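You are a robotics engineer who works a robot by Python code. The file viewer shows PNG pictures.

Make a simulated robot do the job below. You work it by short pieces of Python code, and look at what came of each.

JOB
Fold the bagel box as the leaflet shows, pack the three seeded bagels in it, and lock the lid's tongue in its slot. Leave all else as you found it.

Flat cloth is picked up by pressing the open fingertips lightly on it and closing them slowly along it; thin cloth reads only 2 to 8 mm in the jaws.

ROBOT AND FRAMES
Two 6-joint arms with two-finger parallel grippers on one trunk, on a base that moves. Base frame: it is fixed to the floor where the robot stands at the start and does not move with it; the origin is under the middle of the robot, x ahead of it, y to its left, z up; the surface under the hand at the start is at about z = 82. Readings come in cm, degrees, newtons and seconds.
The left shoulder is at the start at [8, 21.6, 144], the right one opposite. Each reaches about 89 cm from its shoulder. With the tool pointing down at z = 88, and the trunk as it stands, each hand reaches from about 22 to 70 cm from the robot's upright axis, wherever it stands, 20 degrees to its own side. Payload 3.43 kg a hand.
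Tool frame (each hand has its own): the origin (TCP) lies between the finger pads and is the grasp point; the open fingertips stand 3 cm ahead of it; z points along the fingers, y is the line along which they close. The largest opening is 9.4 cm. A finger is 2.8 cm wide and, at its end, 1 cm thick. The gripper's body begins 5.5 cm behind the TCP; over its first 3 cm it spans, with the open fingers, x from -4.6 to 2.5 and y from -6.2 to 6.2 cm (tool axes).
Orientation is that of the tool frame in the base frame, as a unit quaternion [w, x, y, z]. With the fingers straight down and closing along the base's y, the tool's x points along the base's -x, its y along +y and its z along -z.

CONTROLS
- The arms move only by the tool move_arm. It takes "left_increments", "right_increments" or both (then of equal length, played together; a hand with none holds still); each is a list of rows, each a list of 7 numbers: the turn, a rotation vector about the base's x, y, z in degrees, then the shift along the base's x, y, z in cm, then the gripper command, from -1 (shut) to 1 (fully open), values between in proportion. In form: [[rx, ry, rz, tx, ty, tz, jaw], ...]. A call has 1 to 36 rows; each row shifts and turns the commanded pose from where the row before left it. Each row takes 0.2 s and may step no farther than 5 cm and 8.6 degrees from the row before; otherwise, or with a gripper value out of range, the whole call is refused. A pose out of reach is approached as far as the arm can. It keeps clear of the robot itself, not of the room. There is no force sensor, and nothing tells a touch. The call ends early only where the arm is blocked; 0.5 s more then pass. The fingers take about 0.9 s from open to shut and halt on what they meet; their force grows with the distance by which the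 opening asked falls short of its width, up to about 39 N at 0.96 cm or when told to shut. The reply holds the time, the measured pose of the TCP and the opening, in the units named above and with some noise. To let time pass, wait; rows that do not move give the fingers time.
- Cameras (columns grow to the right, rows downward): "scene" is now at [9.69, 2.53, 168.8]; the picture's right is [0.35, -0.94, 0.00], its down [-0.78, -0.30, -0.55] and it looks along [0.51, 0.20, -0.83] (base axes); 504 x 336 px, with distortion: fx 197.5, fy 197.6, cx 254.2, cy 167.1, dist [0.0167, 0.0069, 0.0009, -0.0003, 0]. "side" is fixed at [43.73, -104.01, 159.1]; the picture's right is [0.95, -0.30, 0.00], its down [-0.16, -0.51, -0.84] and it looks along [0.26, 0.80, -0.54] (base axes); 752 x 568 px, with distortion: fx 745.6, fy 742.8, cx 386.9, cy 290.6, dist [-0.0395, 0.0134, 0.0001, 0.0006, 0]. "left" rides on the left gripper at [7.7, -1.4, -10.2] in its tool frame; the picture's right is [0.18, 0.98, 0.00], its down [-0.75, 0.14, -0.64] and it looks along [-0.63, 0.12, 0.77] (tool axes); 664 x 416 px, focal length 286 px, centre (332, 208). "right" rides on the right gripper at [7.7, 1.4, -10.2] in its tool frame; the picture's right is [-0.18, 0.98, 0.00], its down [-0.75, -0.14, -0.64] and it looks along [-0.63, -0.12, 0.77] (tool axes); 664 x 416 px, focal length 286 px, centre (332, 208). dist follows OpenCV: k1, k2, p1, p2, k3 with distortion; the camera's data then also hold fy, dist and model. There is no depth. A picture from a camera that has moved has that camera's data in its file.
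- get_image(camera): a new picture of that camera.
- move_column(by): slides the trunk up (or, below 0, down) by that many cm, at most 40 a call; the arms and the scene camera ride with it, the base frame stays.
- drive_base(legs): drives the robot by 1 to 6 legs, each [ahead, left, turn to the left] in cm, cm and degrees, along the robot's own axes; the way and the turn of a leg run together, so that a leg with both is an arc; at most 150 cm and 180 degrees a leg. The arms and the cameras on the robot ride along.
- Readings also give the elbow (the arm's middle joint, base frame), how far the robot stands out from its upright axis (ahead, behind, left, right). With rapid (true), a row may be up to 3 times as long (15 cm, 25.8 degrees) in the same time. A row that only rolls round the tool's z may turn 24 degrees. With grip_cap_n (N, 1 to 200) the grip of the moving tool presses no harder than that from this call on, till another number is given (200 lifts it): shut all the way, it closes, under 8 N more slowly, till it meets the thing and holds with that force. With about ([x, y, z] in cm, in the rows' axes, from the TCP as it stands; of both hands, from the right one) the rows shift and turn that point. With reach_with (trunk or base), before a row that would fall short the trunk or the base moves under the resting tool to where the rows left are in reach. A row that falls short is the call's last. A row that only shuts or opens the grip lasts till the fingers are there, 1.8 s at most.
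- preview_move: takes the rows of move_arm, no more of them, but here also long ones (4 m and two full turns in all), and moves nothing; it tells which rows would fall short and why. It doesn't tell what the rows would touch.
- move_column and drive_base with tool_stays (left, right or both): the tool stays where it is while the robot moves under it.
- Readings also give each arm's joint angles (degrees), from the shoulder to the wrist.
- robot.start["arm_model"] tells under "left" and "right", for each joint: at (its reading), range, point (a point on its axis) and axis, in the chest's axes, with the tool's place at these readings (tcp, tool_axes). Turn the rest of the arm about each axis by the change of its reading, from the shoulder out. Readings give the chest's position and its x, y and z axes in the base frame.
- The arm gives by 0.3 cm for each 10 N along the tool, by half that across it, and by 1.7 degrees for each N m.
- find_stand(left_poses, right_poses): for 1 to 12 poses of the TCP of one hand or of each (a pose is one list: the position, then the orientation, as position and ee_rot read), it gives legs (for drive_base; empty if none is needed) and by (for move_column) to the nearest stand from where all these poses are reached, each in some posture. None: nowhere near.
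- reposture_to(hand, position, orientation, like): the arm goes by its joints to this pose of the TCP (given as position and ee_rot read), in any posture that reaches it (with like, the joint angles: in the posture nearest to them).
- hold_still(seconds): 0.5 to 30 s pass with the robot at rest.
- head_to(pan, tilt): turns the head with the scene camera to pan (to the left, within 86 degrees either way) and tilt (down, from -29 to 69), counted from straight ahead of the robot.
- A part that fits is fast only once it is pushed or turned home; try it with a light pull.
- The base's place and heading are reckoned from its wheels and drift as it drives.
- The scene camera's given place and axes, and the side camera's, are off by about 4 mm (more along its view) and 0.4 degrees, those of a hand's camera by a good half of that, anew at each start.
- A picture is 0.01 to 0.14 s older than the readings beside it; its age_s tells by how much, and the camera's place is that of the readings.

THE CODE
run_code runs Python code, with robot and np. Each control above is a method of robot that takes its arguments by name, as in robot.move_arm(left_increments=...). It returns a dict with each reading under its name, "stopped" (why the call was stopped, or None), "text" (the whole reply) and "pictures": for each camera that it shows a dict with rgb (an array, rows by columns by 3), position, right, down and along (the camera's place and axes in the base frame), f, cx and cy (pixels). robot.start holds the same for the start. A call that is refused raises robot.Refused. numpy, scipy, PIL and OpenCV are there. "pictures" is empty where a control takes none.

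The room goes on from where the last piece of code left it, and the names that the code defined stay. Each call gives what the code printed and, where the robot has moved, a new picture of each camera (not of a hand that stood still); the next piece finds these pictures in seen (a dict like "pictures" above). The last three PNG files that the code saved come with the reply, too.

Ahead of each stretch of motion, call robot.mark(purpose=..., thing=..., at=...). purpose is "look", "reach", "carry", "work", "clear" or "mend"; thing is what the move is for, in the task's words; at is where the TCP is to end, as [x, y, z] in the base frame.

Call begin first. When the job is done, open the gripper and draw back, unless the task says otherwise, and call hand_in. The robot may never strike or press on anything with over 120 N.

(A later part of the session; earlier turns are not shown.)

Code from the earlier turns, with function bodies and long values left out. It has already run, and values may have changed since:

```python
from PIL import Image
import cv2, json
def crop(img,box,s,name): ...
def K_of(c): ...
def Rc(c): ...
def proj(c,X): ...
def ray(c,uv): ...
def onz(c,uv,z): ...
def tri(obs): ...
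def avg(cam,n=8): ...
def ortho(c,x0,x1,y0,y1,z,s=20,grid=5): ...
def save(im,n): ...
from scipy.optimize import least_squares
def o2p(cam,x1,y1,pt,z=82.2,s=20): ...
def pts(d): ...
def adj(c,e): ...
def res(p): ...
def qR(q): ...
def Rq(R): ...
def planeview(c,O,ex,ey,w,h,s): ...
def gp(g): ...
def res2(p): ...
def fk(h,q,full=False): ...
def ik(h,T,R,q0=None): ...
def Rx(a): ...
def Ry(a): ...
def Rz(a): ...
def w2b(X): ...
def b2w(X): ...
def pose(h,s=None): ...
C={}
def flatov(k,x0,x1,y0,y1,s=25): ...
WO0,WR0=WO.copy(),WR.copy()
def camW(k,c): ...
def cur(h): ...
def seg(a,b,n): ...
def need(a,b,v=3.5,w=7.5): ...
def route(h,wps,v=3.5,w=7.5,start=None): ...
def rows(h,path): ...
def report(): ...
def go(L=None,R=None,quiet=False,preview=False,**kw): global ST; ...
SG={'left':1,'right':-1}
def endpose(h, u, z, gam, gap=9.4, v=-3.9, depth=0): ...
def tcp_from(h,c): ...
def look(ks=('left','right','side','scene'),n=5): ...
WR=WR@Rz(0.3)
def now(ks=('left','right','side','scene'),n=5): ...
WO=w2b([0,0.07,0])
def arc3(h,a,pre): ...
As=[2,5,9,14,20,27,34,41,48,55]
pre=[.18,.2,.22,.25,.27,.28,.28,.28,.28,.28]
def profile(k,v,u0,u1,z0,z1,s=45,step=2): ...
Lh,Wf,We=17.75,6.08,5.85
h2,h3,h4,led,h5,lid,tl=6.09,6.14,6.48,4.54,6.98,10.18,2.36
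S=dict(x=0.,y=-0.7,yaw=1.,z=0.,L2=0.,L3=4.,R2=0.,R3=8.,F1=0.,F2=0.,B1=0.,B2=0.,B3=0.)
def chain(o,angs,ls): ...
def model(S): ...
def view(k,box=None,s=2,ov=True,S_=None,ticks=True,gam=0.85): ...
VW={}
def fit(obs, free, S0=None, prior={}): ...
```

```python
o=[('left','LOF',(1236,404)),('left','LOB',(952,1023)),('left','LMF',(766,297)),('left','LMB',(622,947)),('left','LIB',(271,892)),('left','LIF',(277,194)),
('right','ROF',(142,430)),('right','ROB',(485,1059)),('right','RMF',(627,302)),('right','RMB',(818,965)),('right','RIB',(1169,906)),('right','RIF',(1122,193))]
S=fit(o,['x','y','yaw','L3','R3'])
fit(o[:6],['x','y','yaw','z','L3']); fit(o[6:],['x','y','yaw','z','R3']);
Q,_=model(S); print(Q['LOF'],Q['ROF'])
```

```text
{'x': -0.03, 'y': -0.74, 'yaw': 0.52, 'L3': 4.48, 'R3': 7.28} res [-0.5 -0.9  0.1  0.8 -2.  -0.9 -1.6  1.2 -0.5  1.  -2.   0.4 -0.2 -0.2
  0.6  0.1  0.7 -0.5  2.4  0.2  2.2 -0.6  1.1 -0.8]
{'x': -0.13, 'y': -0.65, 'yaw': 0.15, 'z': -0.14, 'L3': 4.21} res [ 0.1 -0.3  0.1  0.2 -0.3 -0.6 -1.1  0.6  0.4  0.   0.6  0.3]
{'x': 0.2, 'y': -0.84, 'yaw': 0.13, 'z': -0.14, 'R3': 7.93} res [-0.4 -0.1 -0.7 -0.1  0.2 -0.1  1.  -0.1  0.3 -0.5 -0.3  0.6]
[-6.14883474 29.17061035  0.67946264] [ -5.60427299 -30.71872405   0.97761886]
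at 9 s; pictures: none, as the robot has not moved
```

```python
def rebase(x,y,yaw):
    global WO,WR,WO0,WR0
    WO=w2b([x,y,0]); WR=WR@Rz(yaw); WO0=WO0+WR0@np.array([x,y,0.]); WR0=WR0@Rz(yaw)
# keep the side camera in step with the robot's frame
Sside=fit([('side','F2R',(328,772)),('side','B2R',(1328,482)),('side','B2L',(920,117)),('side','B0R',(932,600)),('side','ROF',(773,855)),('side','ROB',(1085,759))],['x','y','yaw'])
WO0=WO0+WR0@np.array([Sside['x'],Sside['y'],0.]); WR0=WR0@Rz(Sside['yaw'])
WO=w2b([0.02,-0.74,0]); WR=WR@Rz(0.5); S.update(x=0,y=0,yaw=0,L3=4.2,R3=7.9)
def corner(a,pre=0):
    a=np.radians(a); r=6.14-pre; return 23.84+r*np.cos(a)+.2*np.sin(a),.2+r*np.sin(a)-.2*np.cos(a)
PP={}
for h,a0,d0_ in (('left',4.2,.36),('right',7.9,.75)):
    u,z=corner(a0,.12)
    PP[h]=route(h,[endpose(h,30.3,3.6,5)+(1,),endpose(h,30.8,1.6,6)+(1,),endpose(h,30.7,.1,6)+(2,),endpose(h,30.3,.1,6)+(1,),endpose(h,u,z,6,depth=d0_)+(2,)])
robot.mark(purpose='mend',thing='tips of the end flaps',at=list(w2b(PP['left'][-1][0])))
go(PP['left'],PP['right'])
now()
save(view('left',(200,60,480,270),4),'a.png'); save(view('right',(160,60,440,270),4),'b.png')
```

```text
{'x': 0.05, 'y': -0.53, 'yaw': 0.59} res [-0.1  0.5  0.4 -0.   0.  -0.6 -0.1 -0.4 -0.1  0.3 -0.1 -0.2]
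t 11.0 chest [10.77, 12.62, 143.96]
left at [-3.92 25.41  3.57] err [-0.02 -0.05  0.01] rot err [0.5 0.  0.1] gap 9.42 / 9.4 q [6.9, 14.3, 0.0, 75.6, 5.5, -90.4, -6.2]
right at [ -3.93 -25.55   3.78] err [-0.03 -0.16  0.22] rot err [-0.4 -0.1 -0.4] gap 9.39 / 9.4 q [8.4, 15.6, 0.0, 74.0, 5.6, -90.3, -8.7]
left tcp [-3.95 25.6   3.46] err [-0.05  0.14 -0.1 ] rot [0.4  0.   0.09] tip+y [-3.950e+00  2.999e+01  1.000e-02] tip-y [-3.94 20.62  0.93]
right tcp [ -3.95 -25.56   3.57] err [-0.05 -0.17  0.02] rot [-0.43 -0.23 -0.35] tip+y [ -3.91 -20.59   1.04] tip-y [ -3.97 -29.94   0.13]
at 11 s; pictures: scene, right, left, side, a.png, b.png
```

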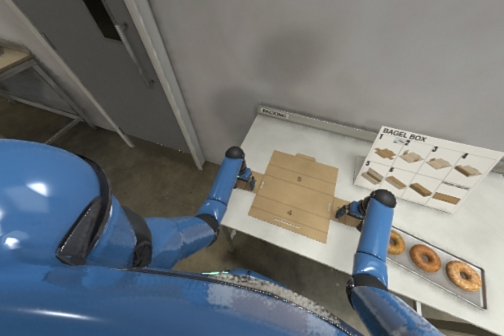

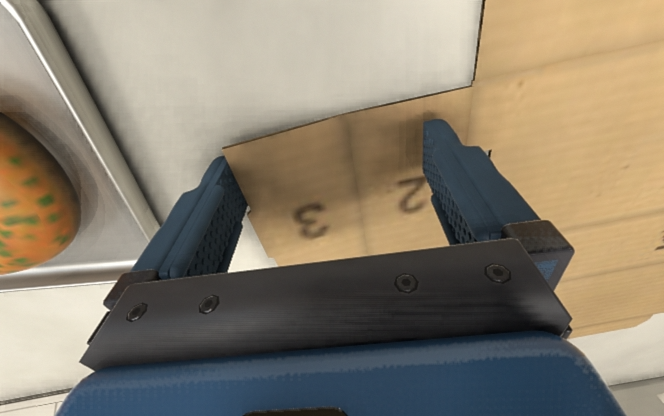

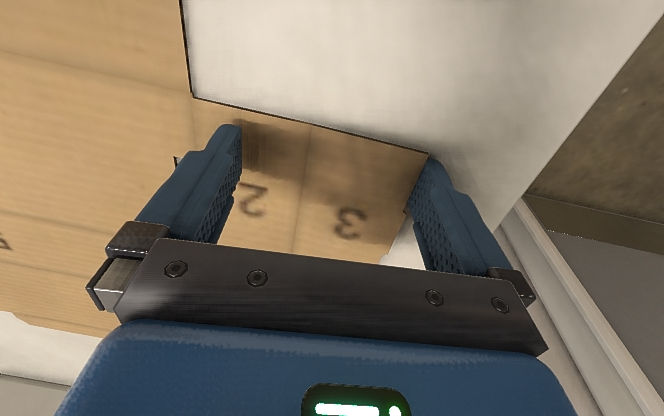

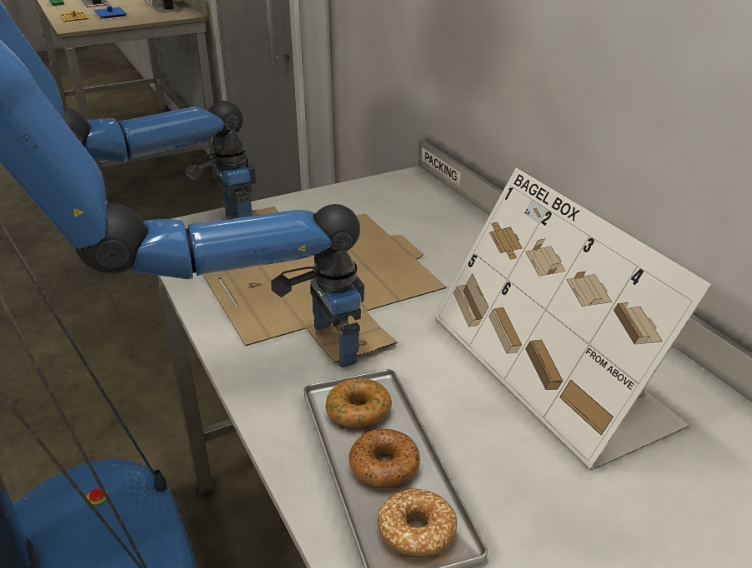

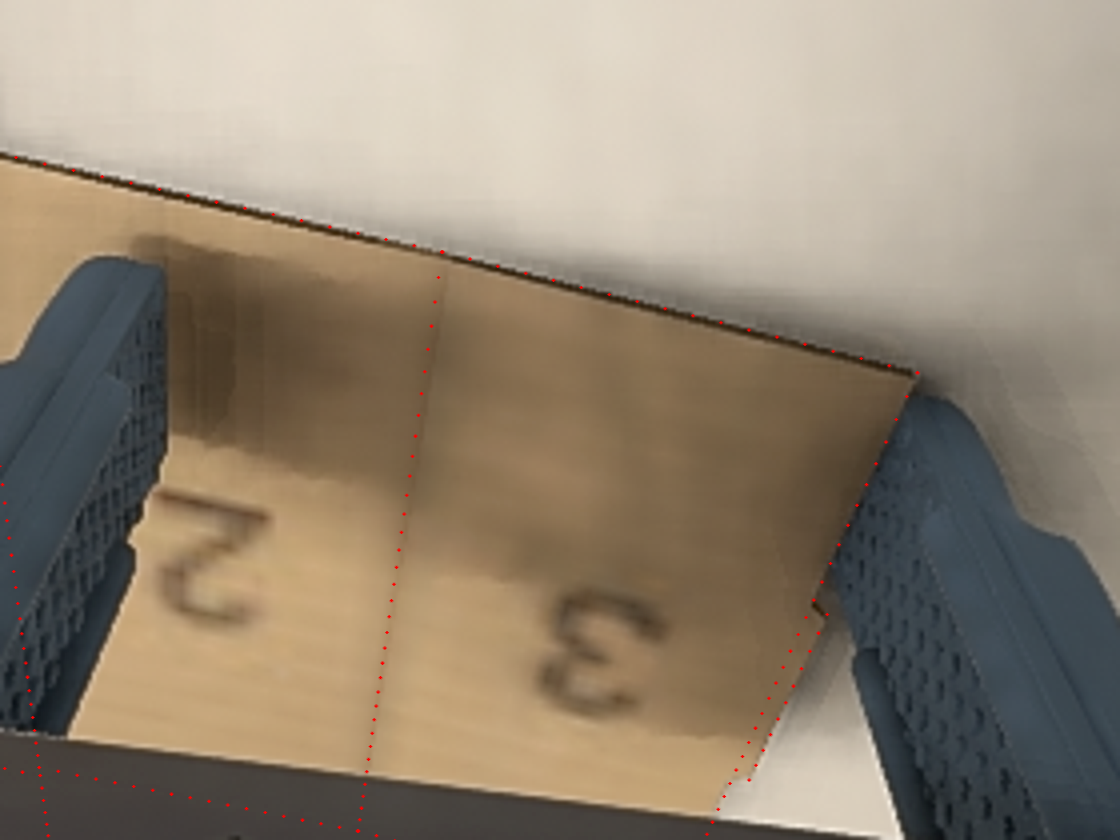

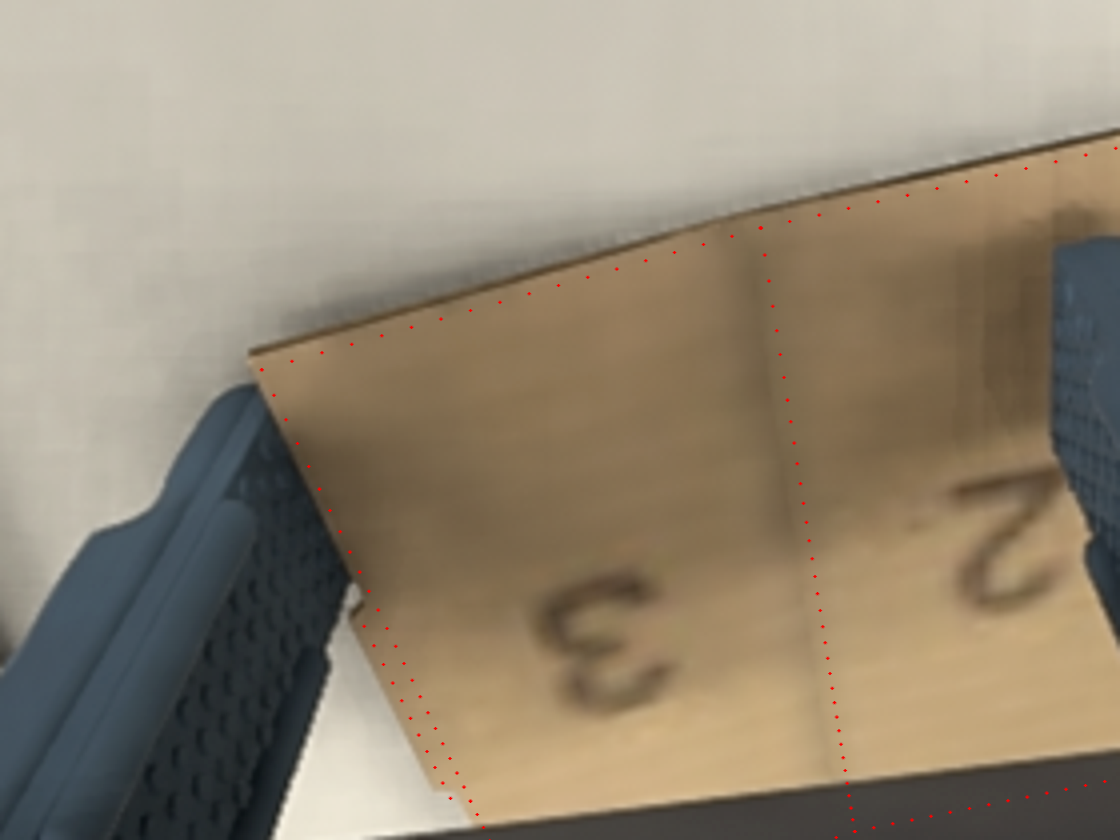

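```python
tab=[(9,10,0),(14,15,0),(20,20,0),(27,25,0),(34,30,.05),(41,33,.25),(48,33,.6),(54,32,1.0),(58,30,1.3)]
PP={}
for h,a0,d0_ in (('left',4.2,.36),('right',7.9,.75)):
    PP[h]=[endpose(h,*corner(a+(a0-4.2)*max(0,1-i/4),.15),g,depth=d0_+dd*(1.7-d0_)/1.3) for i,(a,g,dd) in enumerate(tab)]
robot.mark(purpose='work',thing='end flaps of the box',at=list(w2b(PP['left'][-1][0])))
go(PP['left'],PP['right'])
now(); S.update(L3=58,R3=58)
save(view('left',None,2),'a.png'); save(view('right',None,2),'b.png'); save(view('side',(160,150,460,390),4),'c.png')
```

```text
t 13.2 chest [10.58, 12.77, 143.97]
left at [-4.06 23.86  8.77] err [-0.16  0.1   0.12] rot err [0.6 0.  0.3] gap 9.42 / 9.4 q [14.9, 15.9, 0.0, 78.1, 29.0, -100.3, -10.3]
right at [ -4.03 -23.9    8.89] err [-0.13 -0.13  0.24] rot err [-0.1 -0.  -0.2] gap 9.39 / 9.4 q [16.5, 17.6, 0.0, 75.6, 29.1, -101.1, -13.3]
left tcp [-3.8  23.8   8.76] err [0.1  0.04 0.12] rot [ 0.61 -0.09  0.22] tip+y [-3.8  26.43  3.84] tip-y [-3.78 18.22  8.46]
right tcp [ -4.11 -23.8    8.72] err [-0.21 -0.03  0.07] rot [-0.03 -0.13 -0.26] tip+y [ -4.09 -18.23   8.46] tip-y [ -4.11 -26.37   3.77]
at 13 s; pictures: scene, right, left, side, a.png, b.png, c.png
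```

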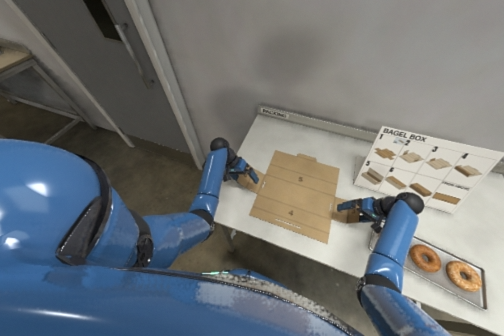

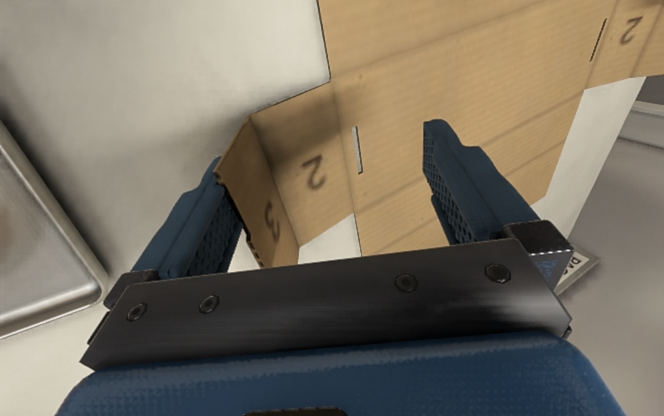

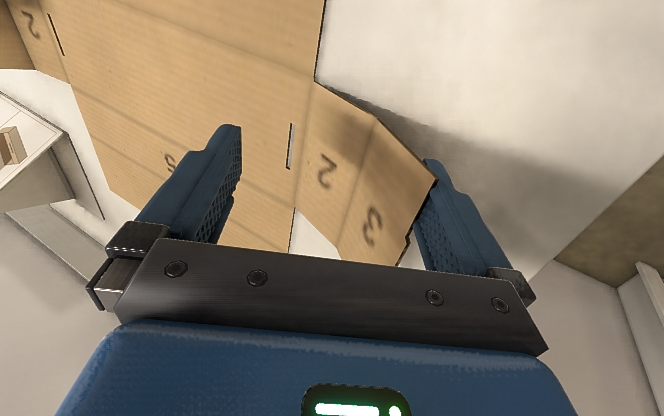

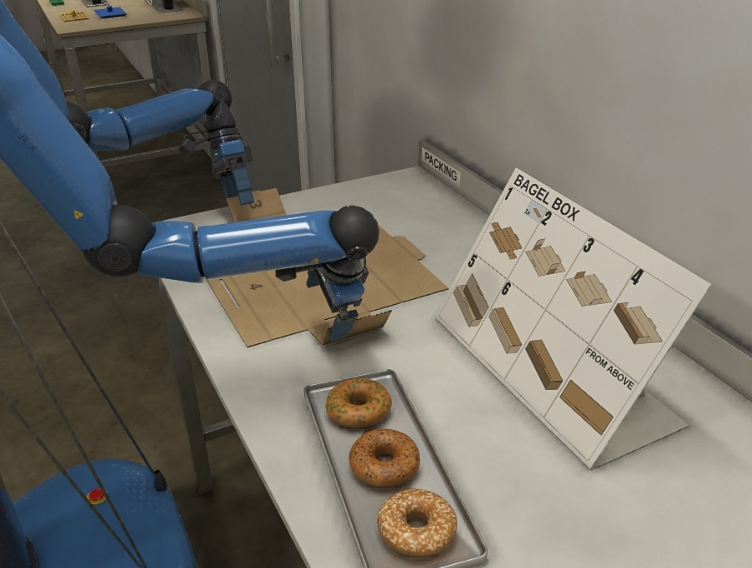

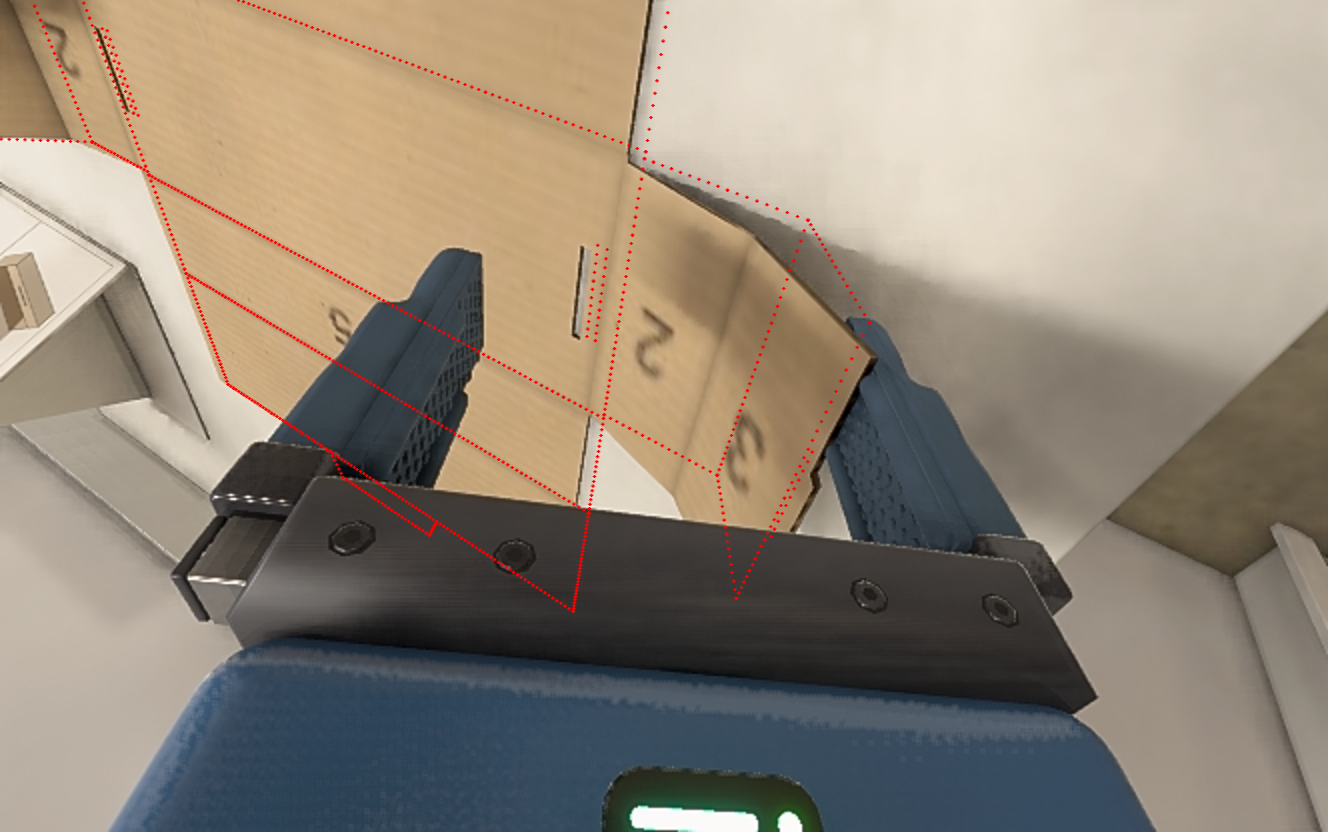

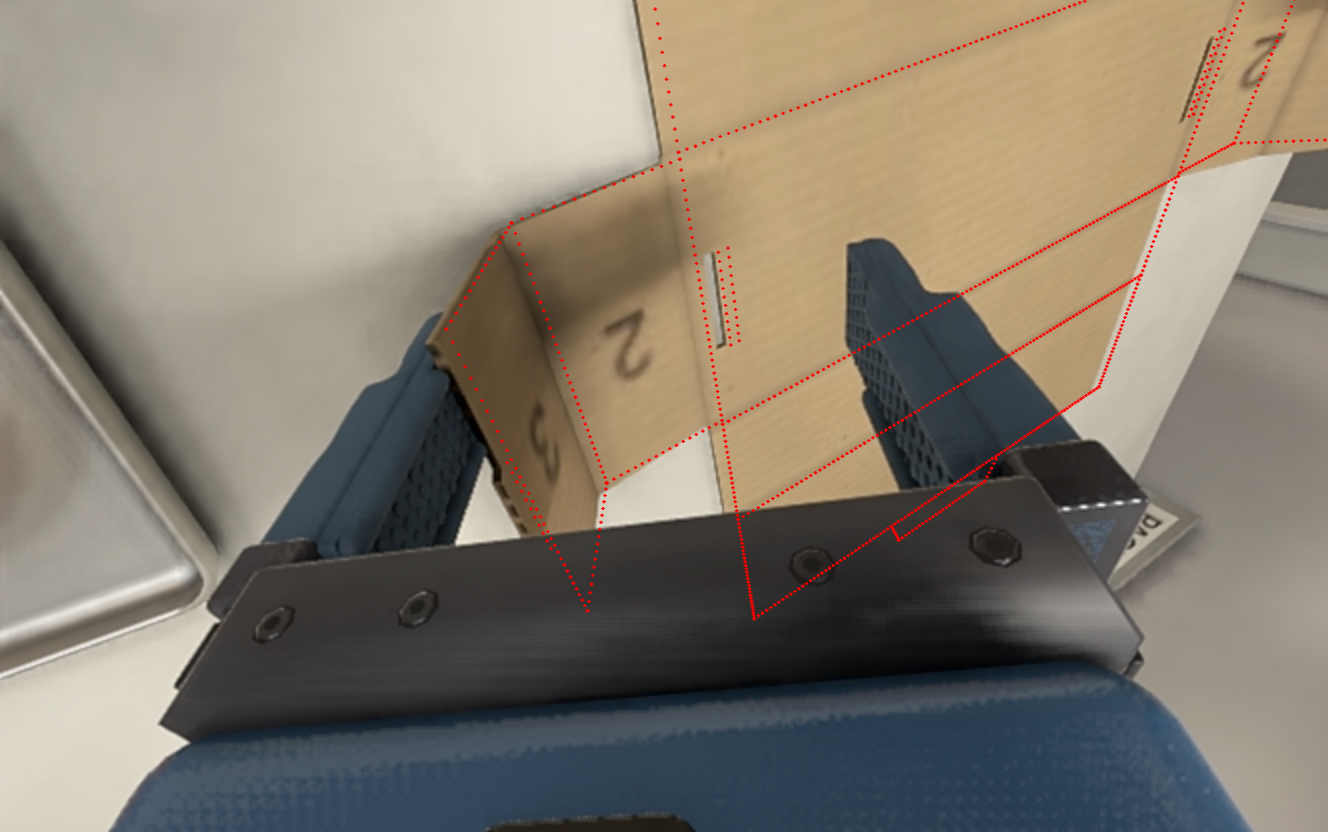

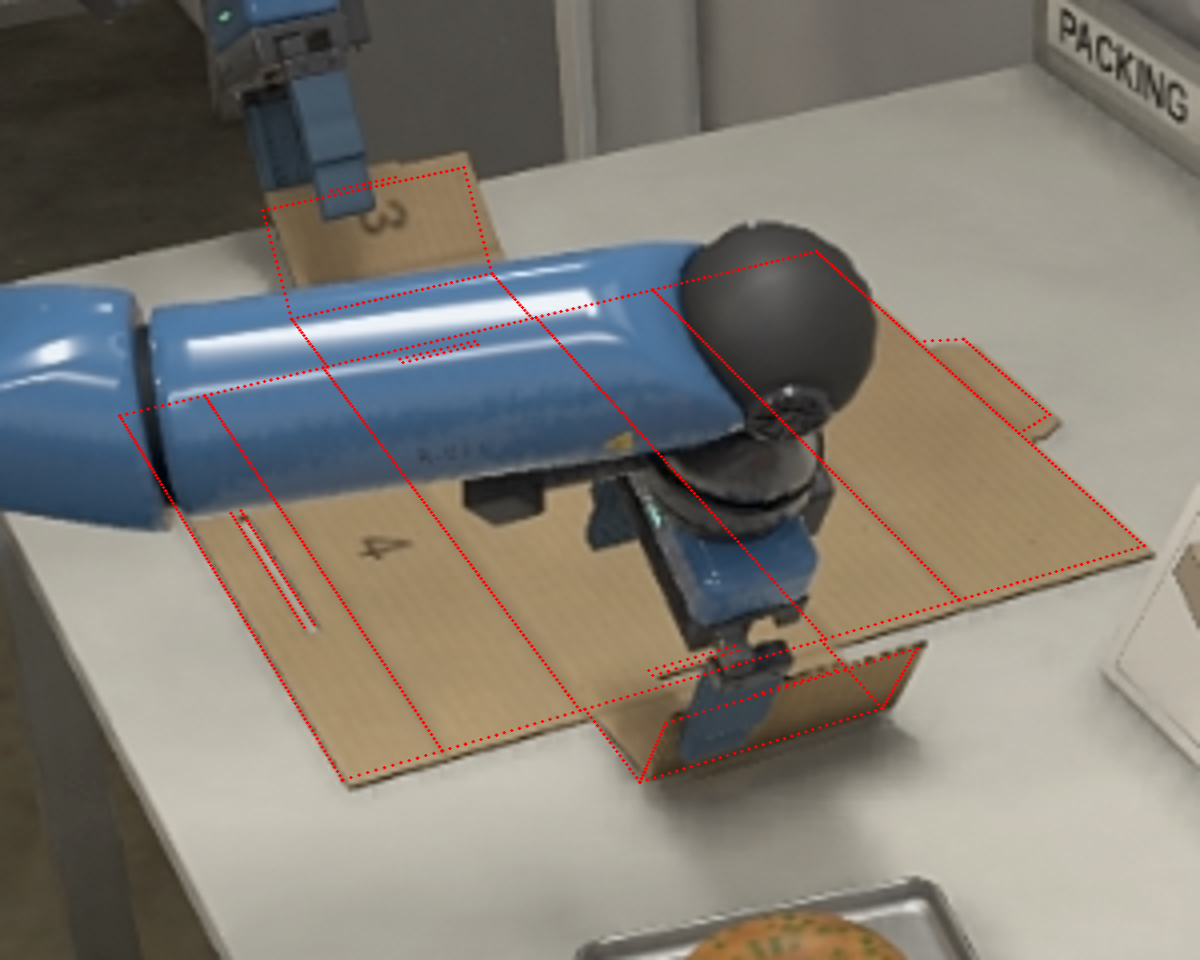

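```python
o=[('left','LOF',(870,360)),('left','LMF',(752,234)),('left','LMB',(674,493)),('left','LIB',(590,417)),('left','LIF',(626,163)),('left','RIB',(146,172)),('left','B2R',(226,384)),('left','RMB',(72,140)),
('right','ROF',(432,346)),('right','RMF',(503,229)),('right','RMB',(600,492)),('right','RIB',(712,427)),('right','RIF',(666,162)),('right','LIB',(1172,178)),('right','LMB',(1262,156)),('right','B2L',(1091,388))]
S=fit(o,['x','y','yaw','z','L2','L3','R2','R3'])
Q,_=model(S); print({k:Q[k].round(2) for k in ('LOF','LMF','ROF','RMF')})
```

```text
{'x': 0.12, 'y': -0.55, 'yaw': -0.39, 'z': -0.01, 'L2': 20.59, 'L3': 21.37, 'R2': 5.91, 'R3': 52.69} res [-0.  -0.5  1.1  1.   0.   1.9  1.5 -2.2  2.4 -1.1 -2.2 -2.  -1.8 -1.8
  1.7 -0.2 -0.  -0.1 -0.6  1.3  0.3  2.2 -0.5 -0.7  0.   0.9 -0.1  0.5
  0.5  0.4  0.6  2.1]
{'LOF': array([-5.53, 27.51,  6.44]), 'LMF': array([-5.57, 22.94,  2.33]), 'ROF': array([ -5.91, -27.52,   6.06]), 'RMF': array([ -5.89, -24.32,   0.82])}
at 13 s; pictures: none, as the robot has not moved
```

```python
def rebaseS():
    rebase(S['x'],S['y'],S['yaw']); S.update(x=0,y=0,yaw=0,z=0)
rebaseS()
def u2(a): return np.array([np.cos(np.radians(a)),np.sin(np.radians(a))])
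def face3(H2,d3,r):  # point on the outer face of panel 3, r from the middle crease
    return np.array([Lh,.2])+h2*u2(H2)+r*u2(d3)+.2*u2(d3-90)
def fork(h,H2,d3,G,dep,gap): return endpose(h,*face3(H2,d3,h3),90-G,gap,depth=dep)
def lead(path,n=1):
    g=[q[2] for q in path]; g=g[n:]+[g[-1]]*n
    return [(q[0],q[1],a) for q,a in zip(path,g)]
def interp(keys,ns):
    out=[]
    for a,b,n in zip(keys[:-1],keys[1:],ns): out+=[np.array(a)+(np.array(b)-np.array(a))*t for t in np.arange(1,n+1)/n]
    return out
K={'left':[(20.6,42,60,2.7,9.4),(28,58,69,2.7,4),(35,80,80,2.7,.06),(45,120,120,2.7,.06)],'right':[(5.9,58.6,60,2.55,9.4),(20,69,69,2.6,4),(35,80,80,2.7,.06),(45,120,120,2.7,.06)]}
for h in K: print(fork(h,*K[h][0])[0].round(2),cur(h)[0].round(2))
PP={h:lead([fork(h,*k) for k in interp(K[h],[4,4,6])]) for h in K}
go(PP['left'],PP['right'],preview=True)
robot.mark(purpose='work',thing='end walls of the box (step 2)',at=list(w2b(PP['left'][-1][0])))
go(PP['left'],PP['right'])
now(); S.update(L2=45,R2=45,L3=75,R3=75)
save(view('left',None,2),'a.png'); save(view('right',None,2),'b.png'); save(view('side',(160,150,460,390),4),'c.png')
```

```text
[-3.9  24.23  8.91] [-4.19 24.29  8.65]
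[ -3.9  -23.33   8.7 ] [ -3.86 -23.24   8.65]
every row is in reach
t 16.6 chest [10.83, 12.71, 143.97]
left at [-3.85 18.92 10.06] err [ 0.05 -0.06 -0.11] rot err [-0.2 -0.3 -0.2] gap 0.13 / 0.06 q [-17.5, 17.5, 0.0, 78.0, -29.2, -103.2, 12.7]
right at [ -3.94 -18.99  10.25] err [-0.04 -0.    0.08] rot err [ 0.2  0.  -0.2] gap 0.19 / 0.06 q [-14.7, 16.6, 0.0, 79.7, -29.6, -102.6, 9.6]
left tcp [-3.89 19.01  9.99] err [ 0.01  0.02 -0.18] rot [ 0.02 -0.26 -0.31] tip+y [-3.87 20.57  7.43] tip-y [-3.87 20.45  7.36]
right tcp [ -3.96 -19.05  10.19] err [-0.06 -0.07  0.02] rot [ 0.2  -0.17 -0.12] tip+y [ -3.95 -20.46   7.54] tip-y [ -3.95 -20.63   7.63]
at 17 s; pictures: scene, right, left, side, a.png, b.png, c.png
```

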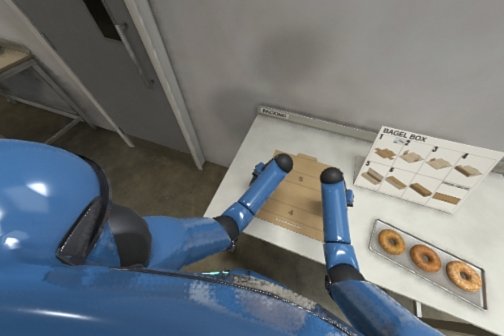

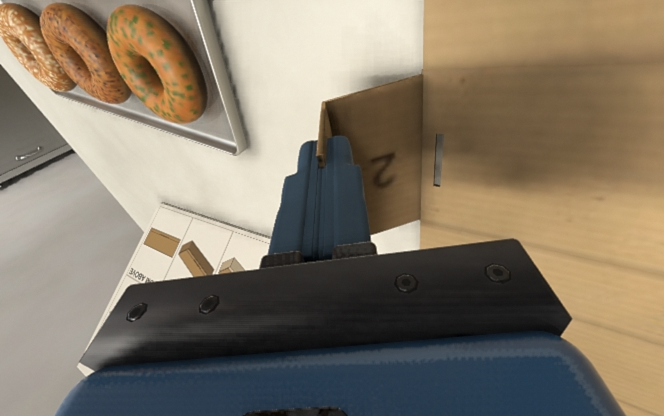

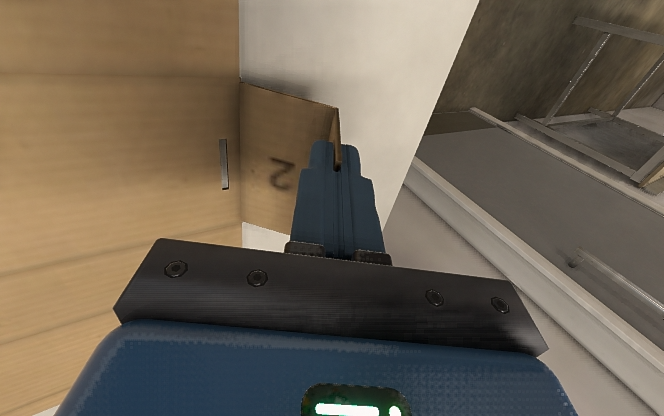

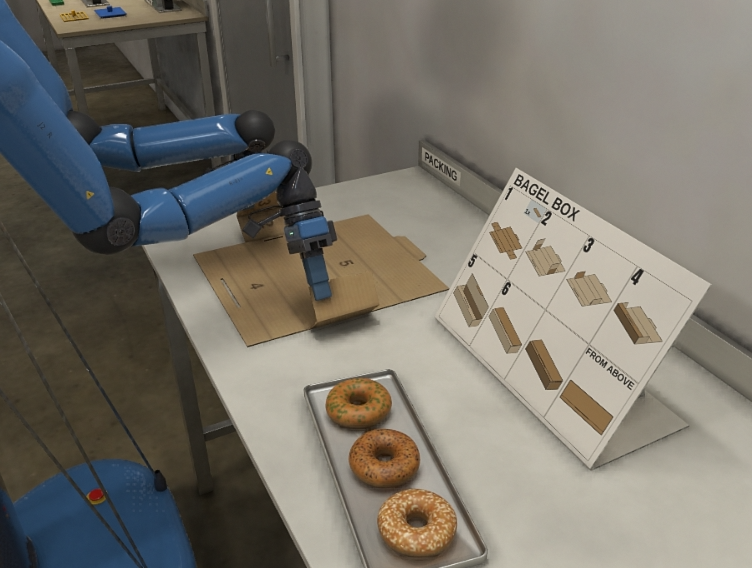

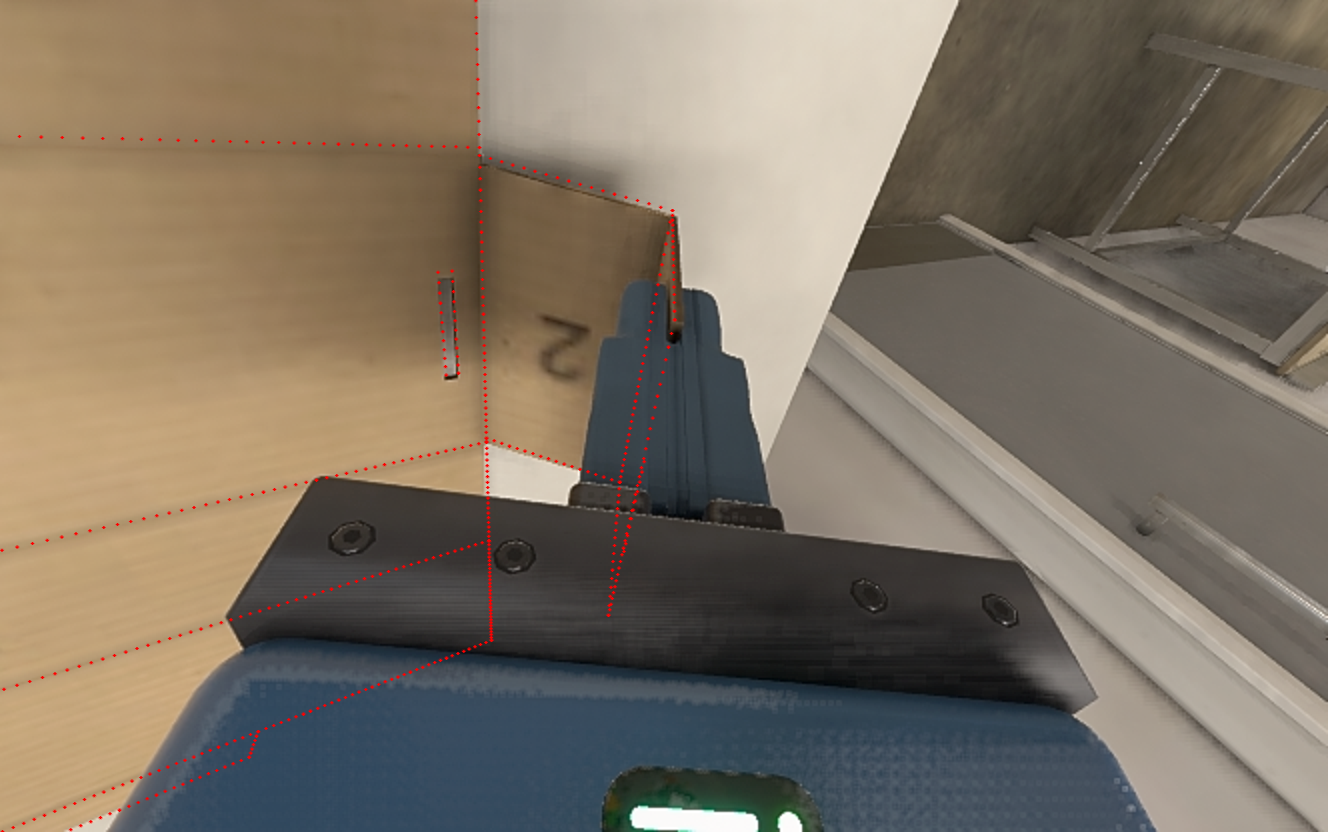

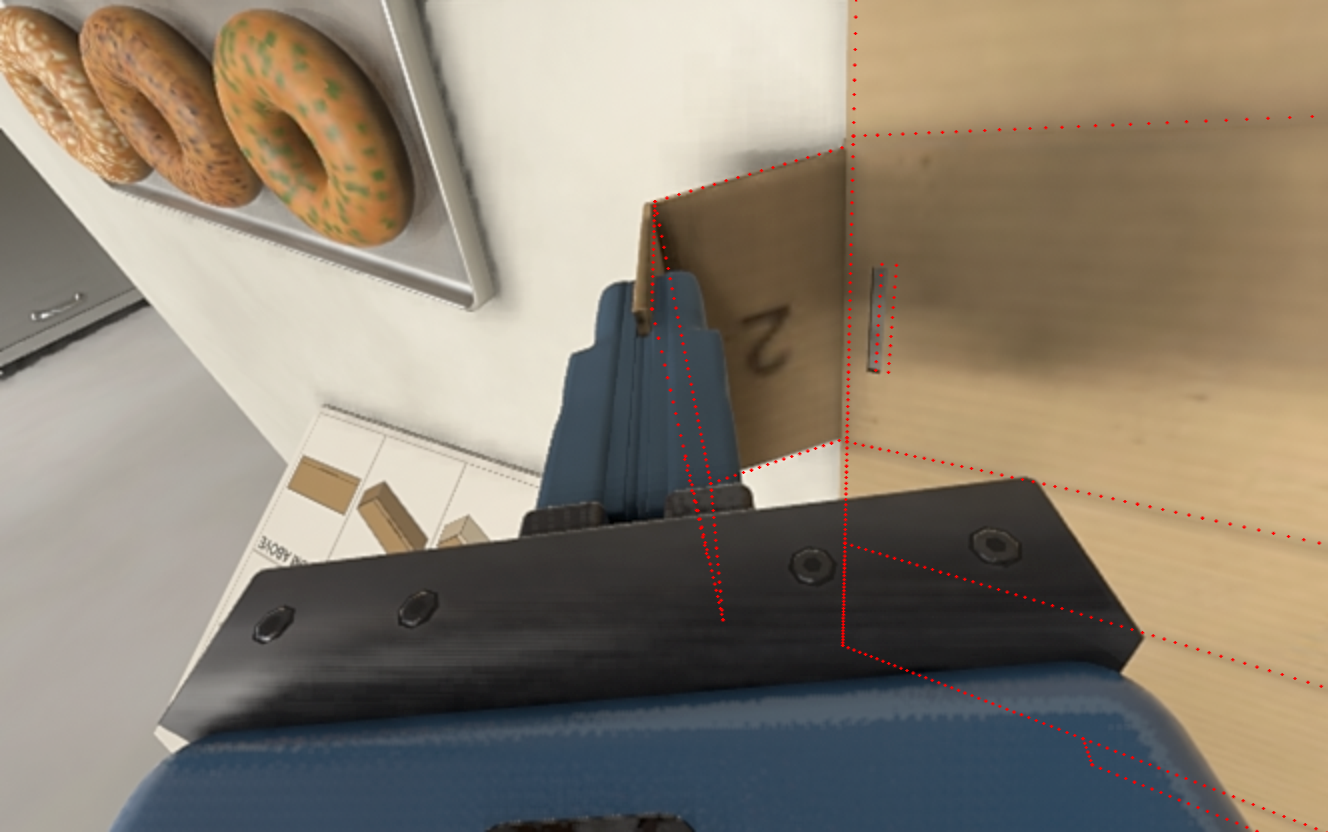

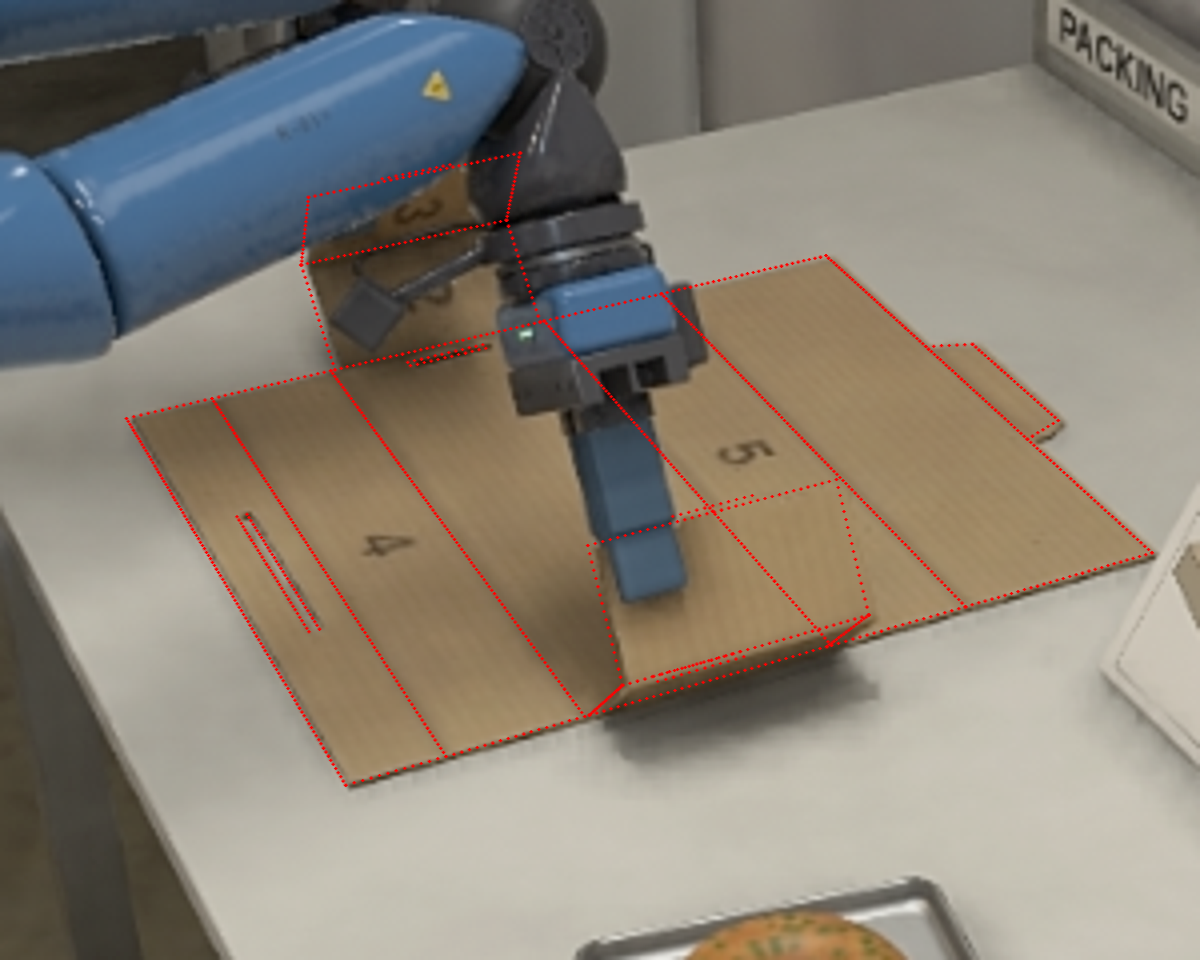

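```python
def push3(h,H2,d3,G,r,gap,v=-3.9):
    # outer fingertip on the outer face of panel 3; r = place of the pad-side edge; past 90 deg the back edge bears
    q=face3(H2,d3,r)
    if d3-G>90: q=q+1.0*np.sin(np.radians(d3-G-90))*u2(d3-90)
    return endpose(h,*q,90-G,gap,v=v)
keys=[(45,120,120,3.44,.06),(60,129,112,3.44,2.2),(85,151,100,3.44,4.2),(114,180,90,3.44,4.5)]
PP={h:lead([push3(h,*k) for k in interp(keys,[3,3,4])]) for h in SG}
go(PP['left'],PP['right'],preview=True)
robot.mark(purpose='work',thing='end walls of the box (step 2)',at=list(w2b(PP['left'][-1][0])))
go(PP['left'],PP['right'])
now(); S.update(L2=114,R2=114,L3=66,R3=66)
save(view('left',None,2),'a.png'); save(view('right',None,2),'b.png'); save(view('side',(160,150,460,390),4),'c.png')
```

```text
every row is in reach
t 19.1 chest [10.69, 12.52, 143.93]
left at [-4.06  9.4   9.04] err [-0.16 -0.18  0.08] rot err [ 0.1 -0.1  0. ] gap 4.49 / 4.5 q [-16.8, 17.3, 0.0, 81.1, -0.1, -98.5, 17.0]
right at [-3.98 -9.54  9.22] err [-0.08  0.05  0.26] rot err [ 0.1 -0.  -0.1] gap 4.53 / 4.5 q [-13.7, 16.4, 0.0, 82.7, 0.2, -99.0, 13.7]
left tcp [-3.98  9.57  9.01] err [-0.08 -0.02  0.05] rot [ 0.16  0.08 -0.04] tip+y [-3.98 11.82  6.02] tip-y [-3.99  7.33  6.01]
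right tcp [-4.03 -9.39  8.89] err [-0.13  0.19 -0.07] rot [ 0.32 -0.11 -0.22] tip+y [-4.02 -7.11  5.9 ] tip-y [ -4.03 -11.64   5.88]
at 19 s; pictures: scene, right, left, side, a.png, b.png, c.png
```

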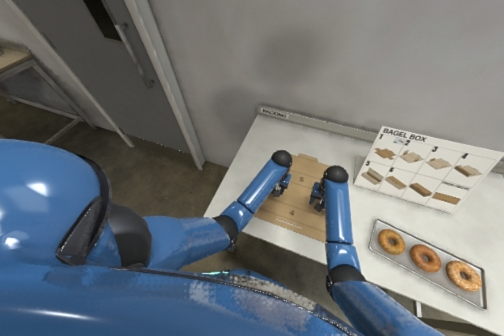

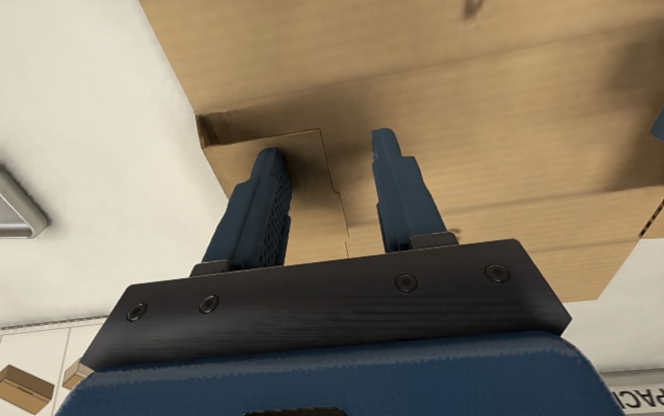

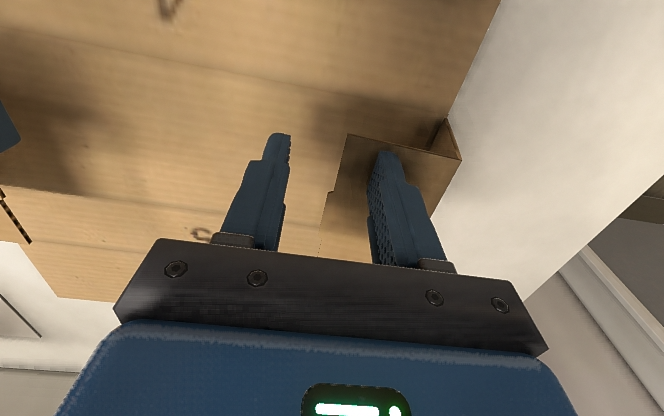

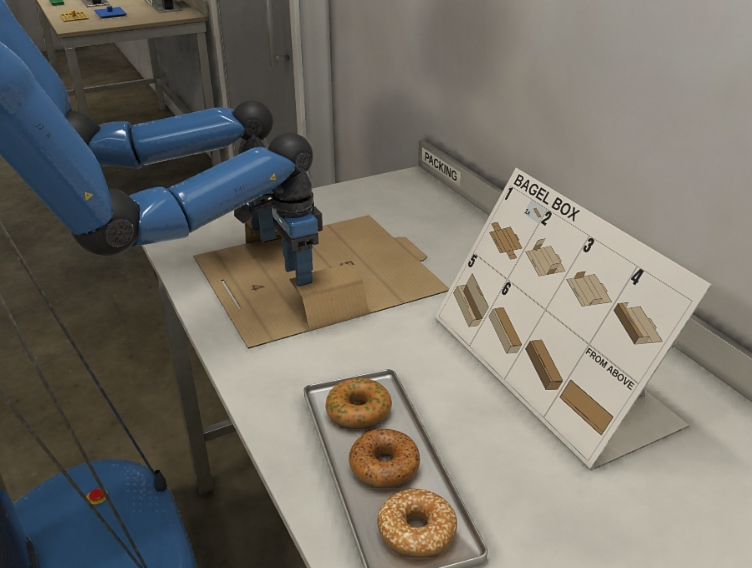

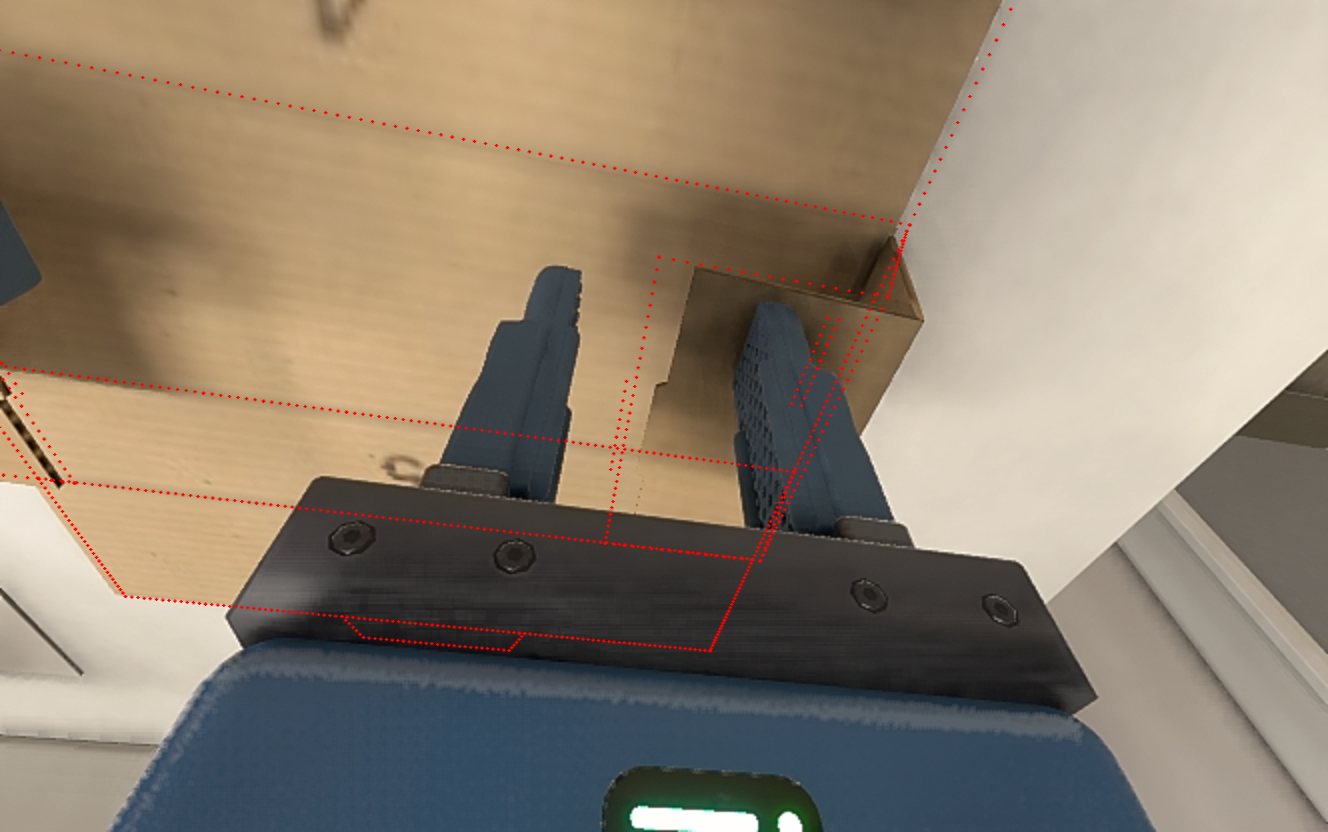

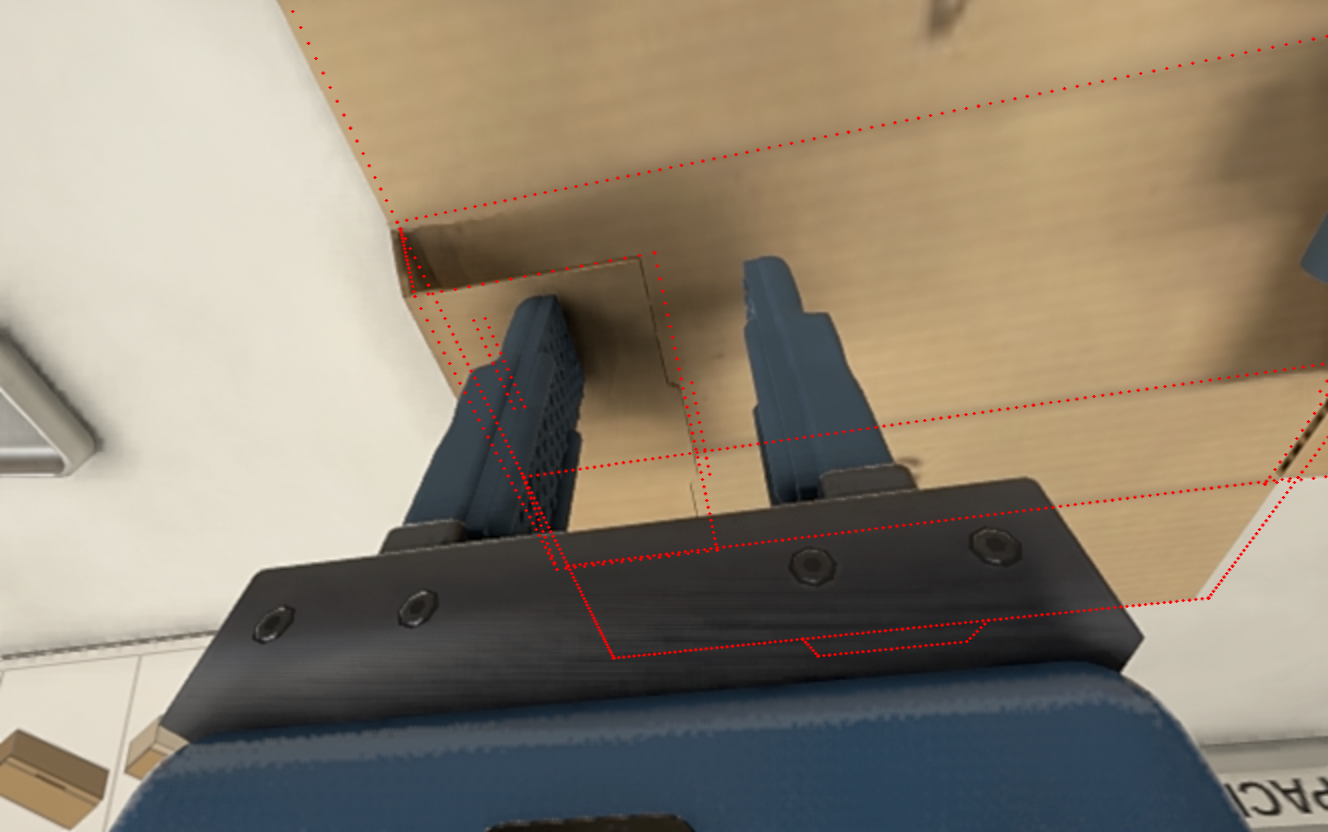

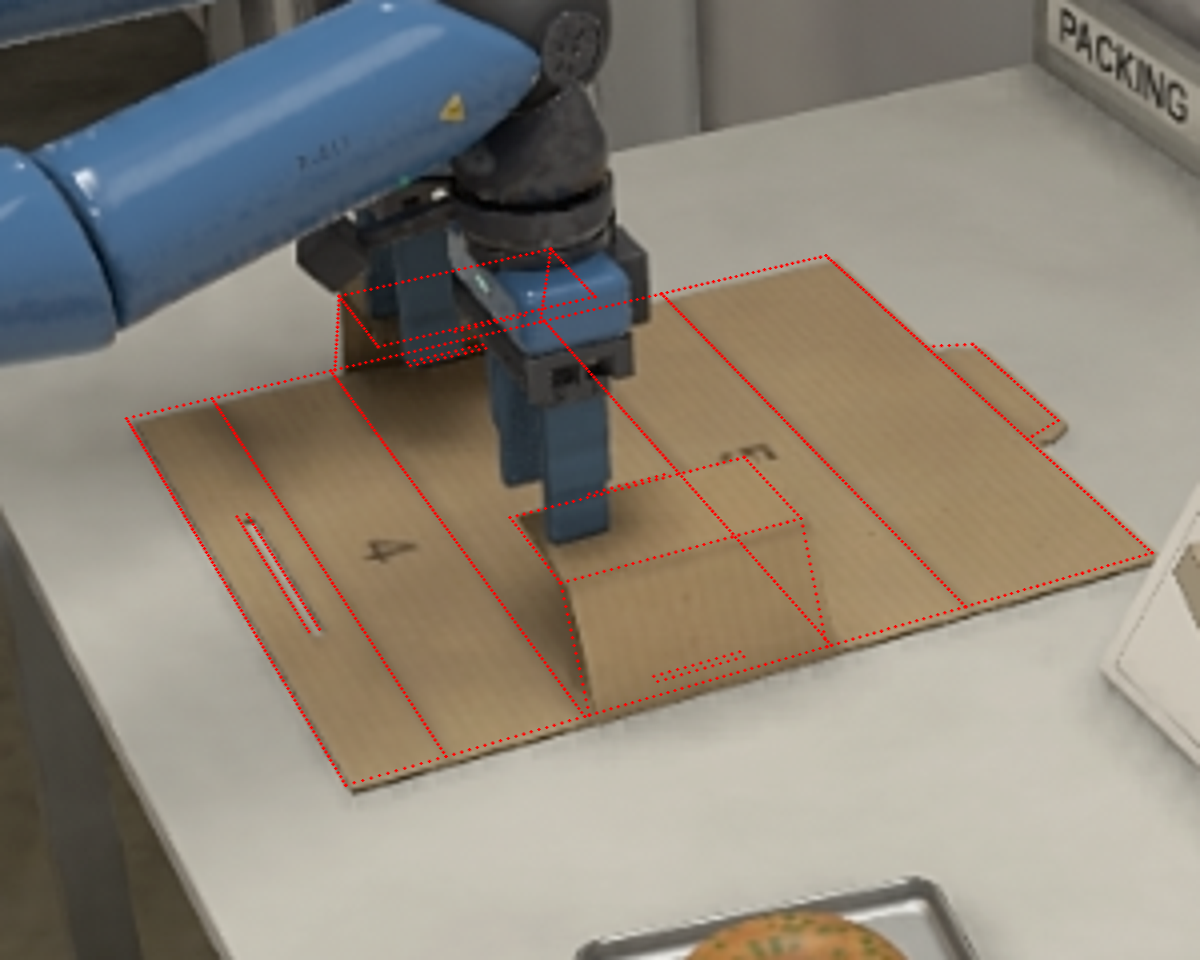

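```python
o=[('left','LOF',(696,268)),('left','LMF',(919,318)),('left','LIF',(891,238)),('left','B2R',(120,594)),('left','F1L-F2L',(1001,2)),
('right','ROF',(640,257)),('right','RMF',(409,295)),('right','RIF',(397,231)),('right','B2L',(1198,596)),('right','F1R-F2R',(279,2))]
S=fit(o,['x','y','yaw','L2','L3','R2','R3'])
```

```text
{'x': 0.14, 'y': -0.32, 'yaw': -0.34, 'L2': 101.93, 'L3': 83.37, 'R2': 114.35, 'R3': 65.73} res [-1.  -0.1  1.  -0.   2.1 -0.9 -1.6  0.8 -1.1  2.3  0.1 -1.3  2.2 -2.2
  0.1 -0.1  2.4  0.3]
at 19 s; pictures: none, as the robot has not moved
```

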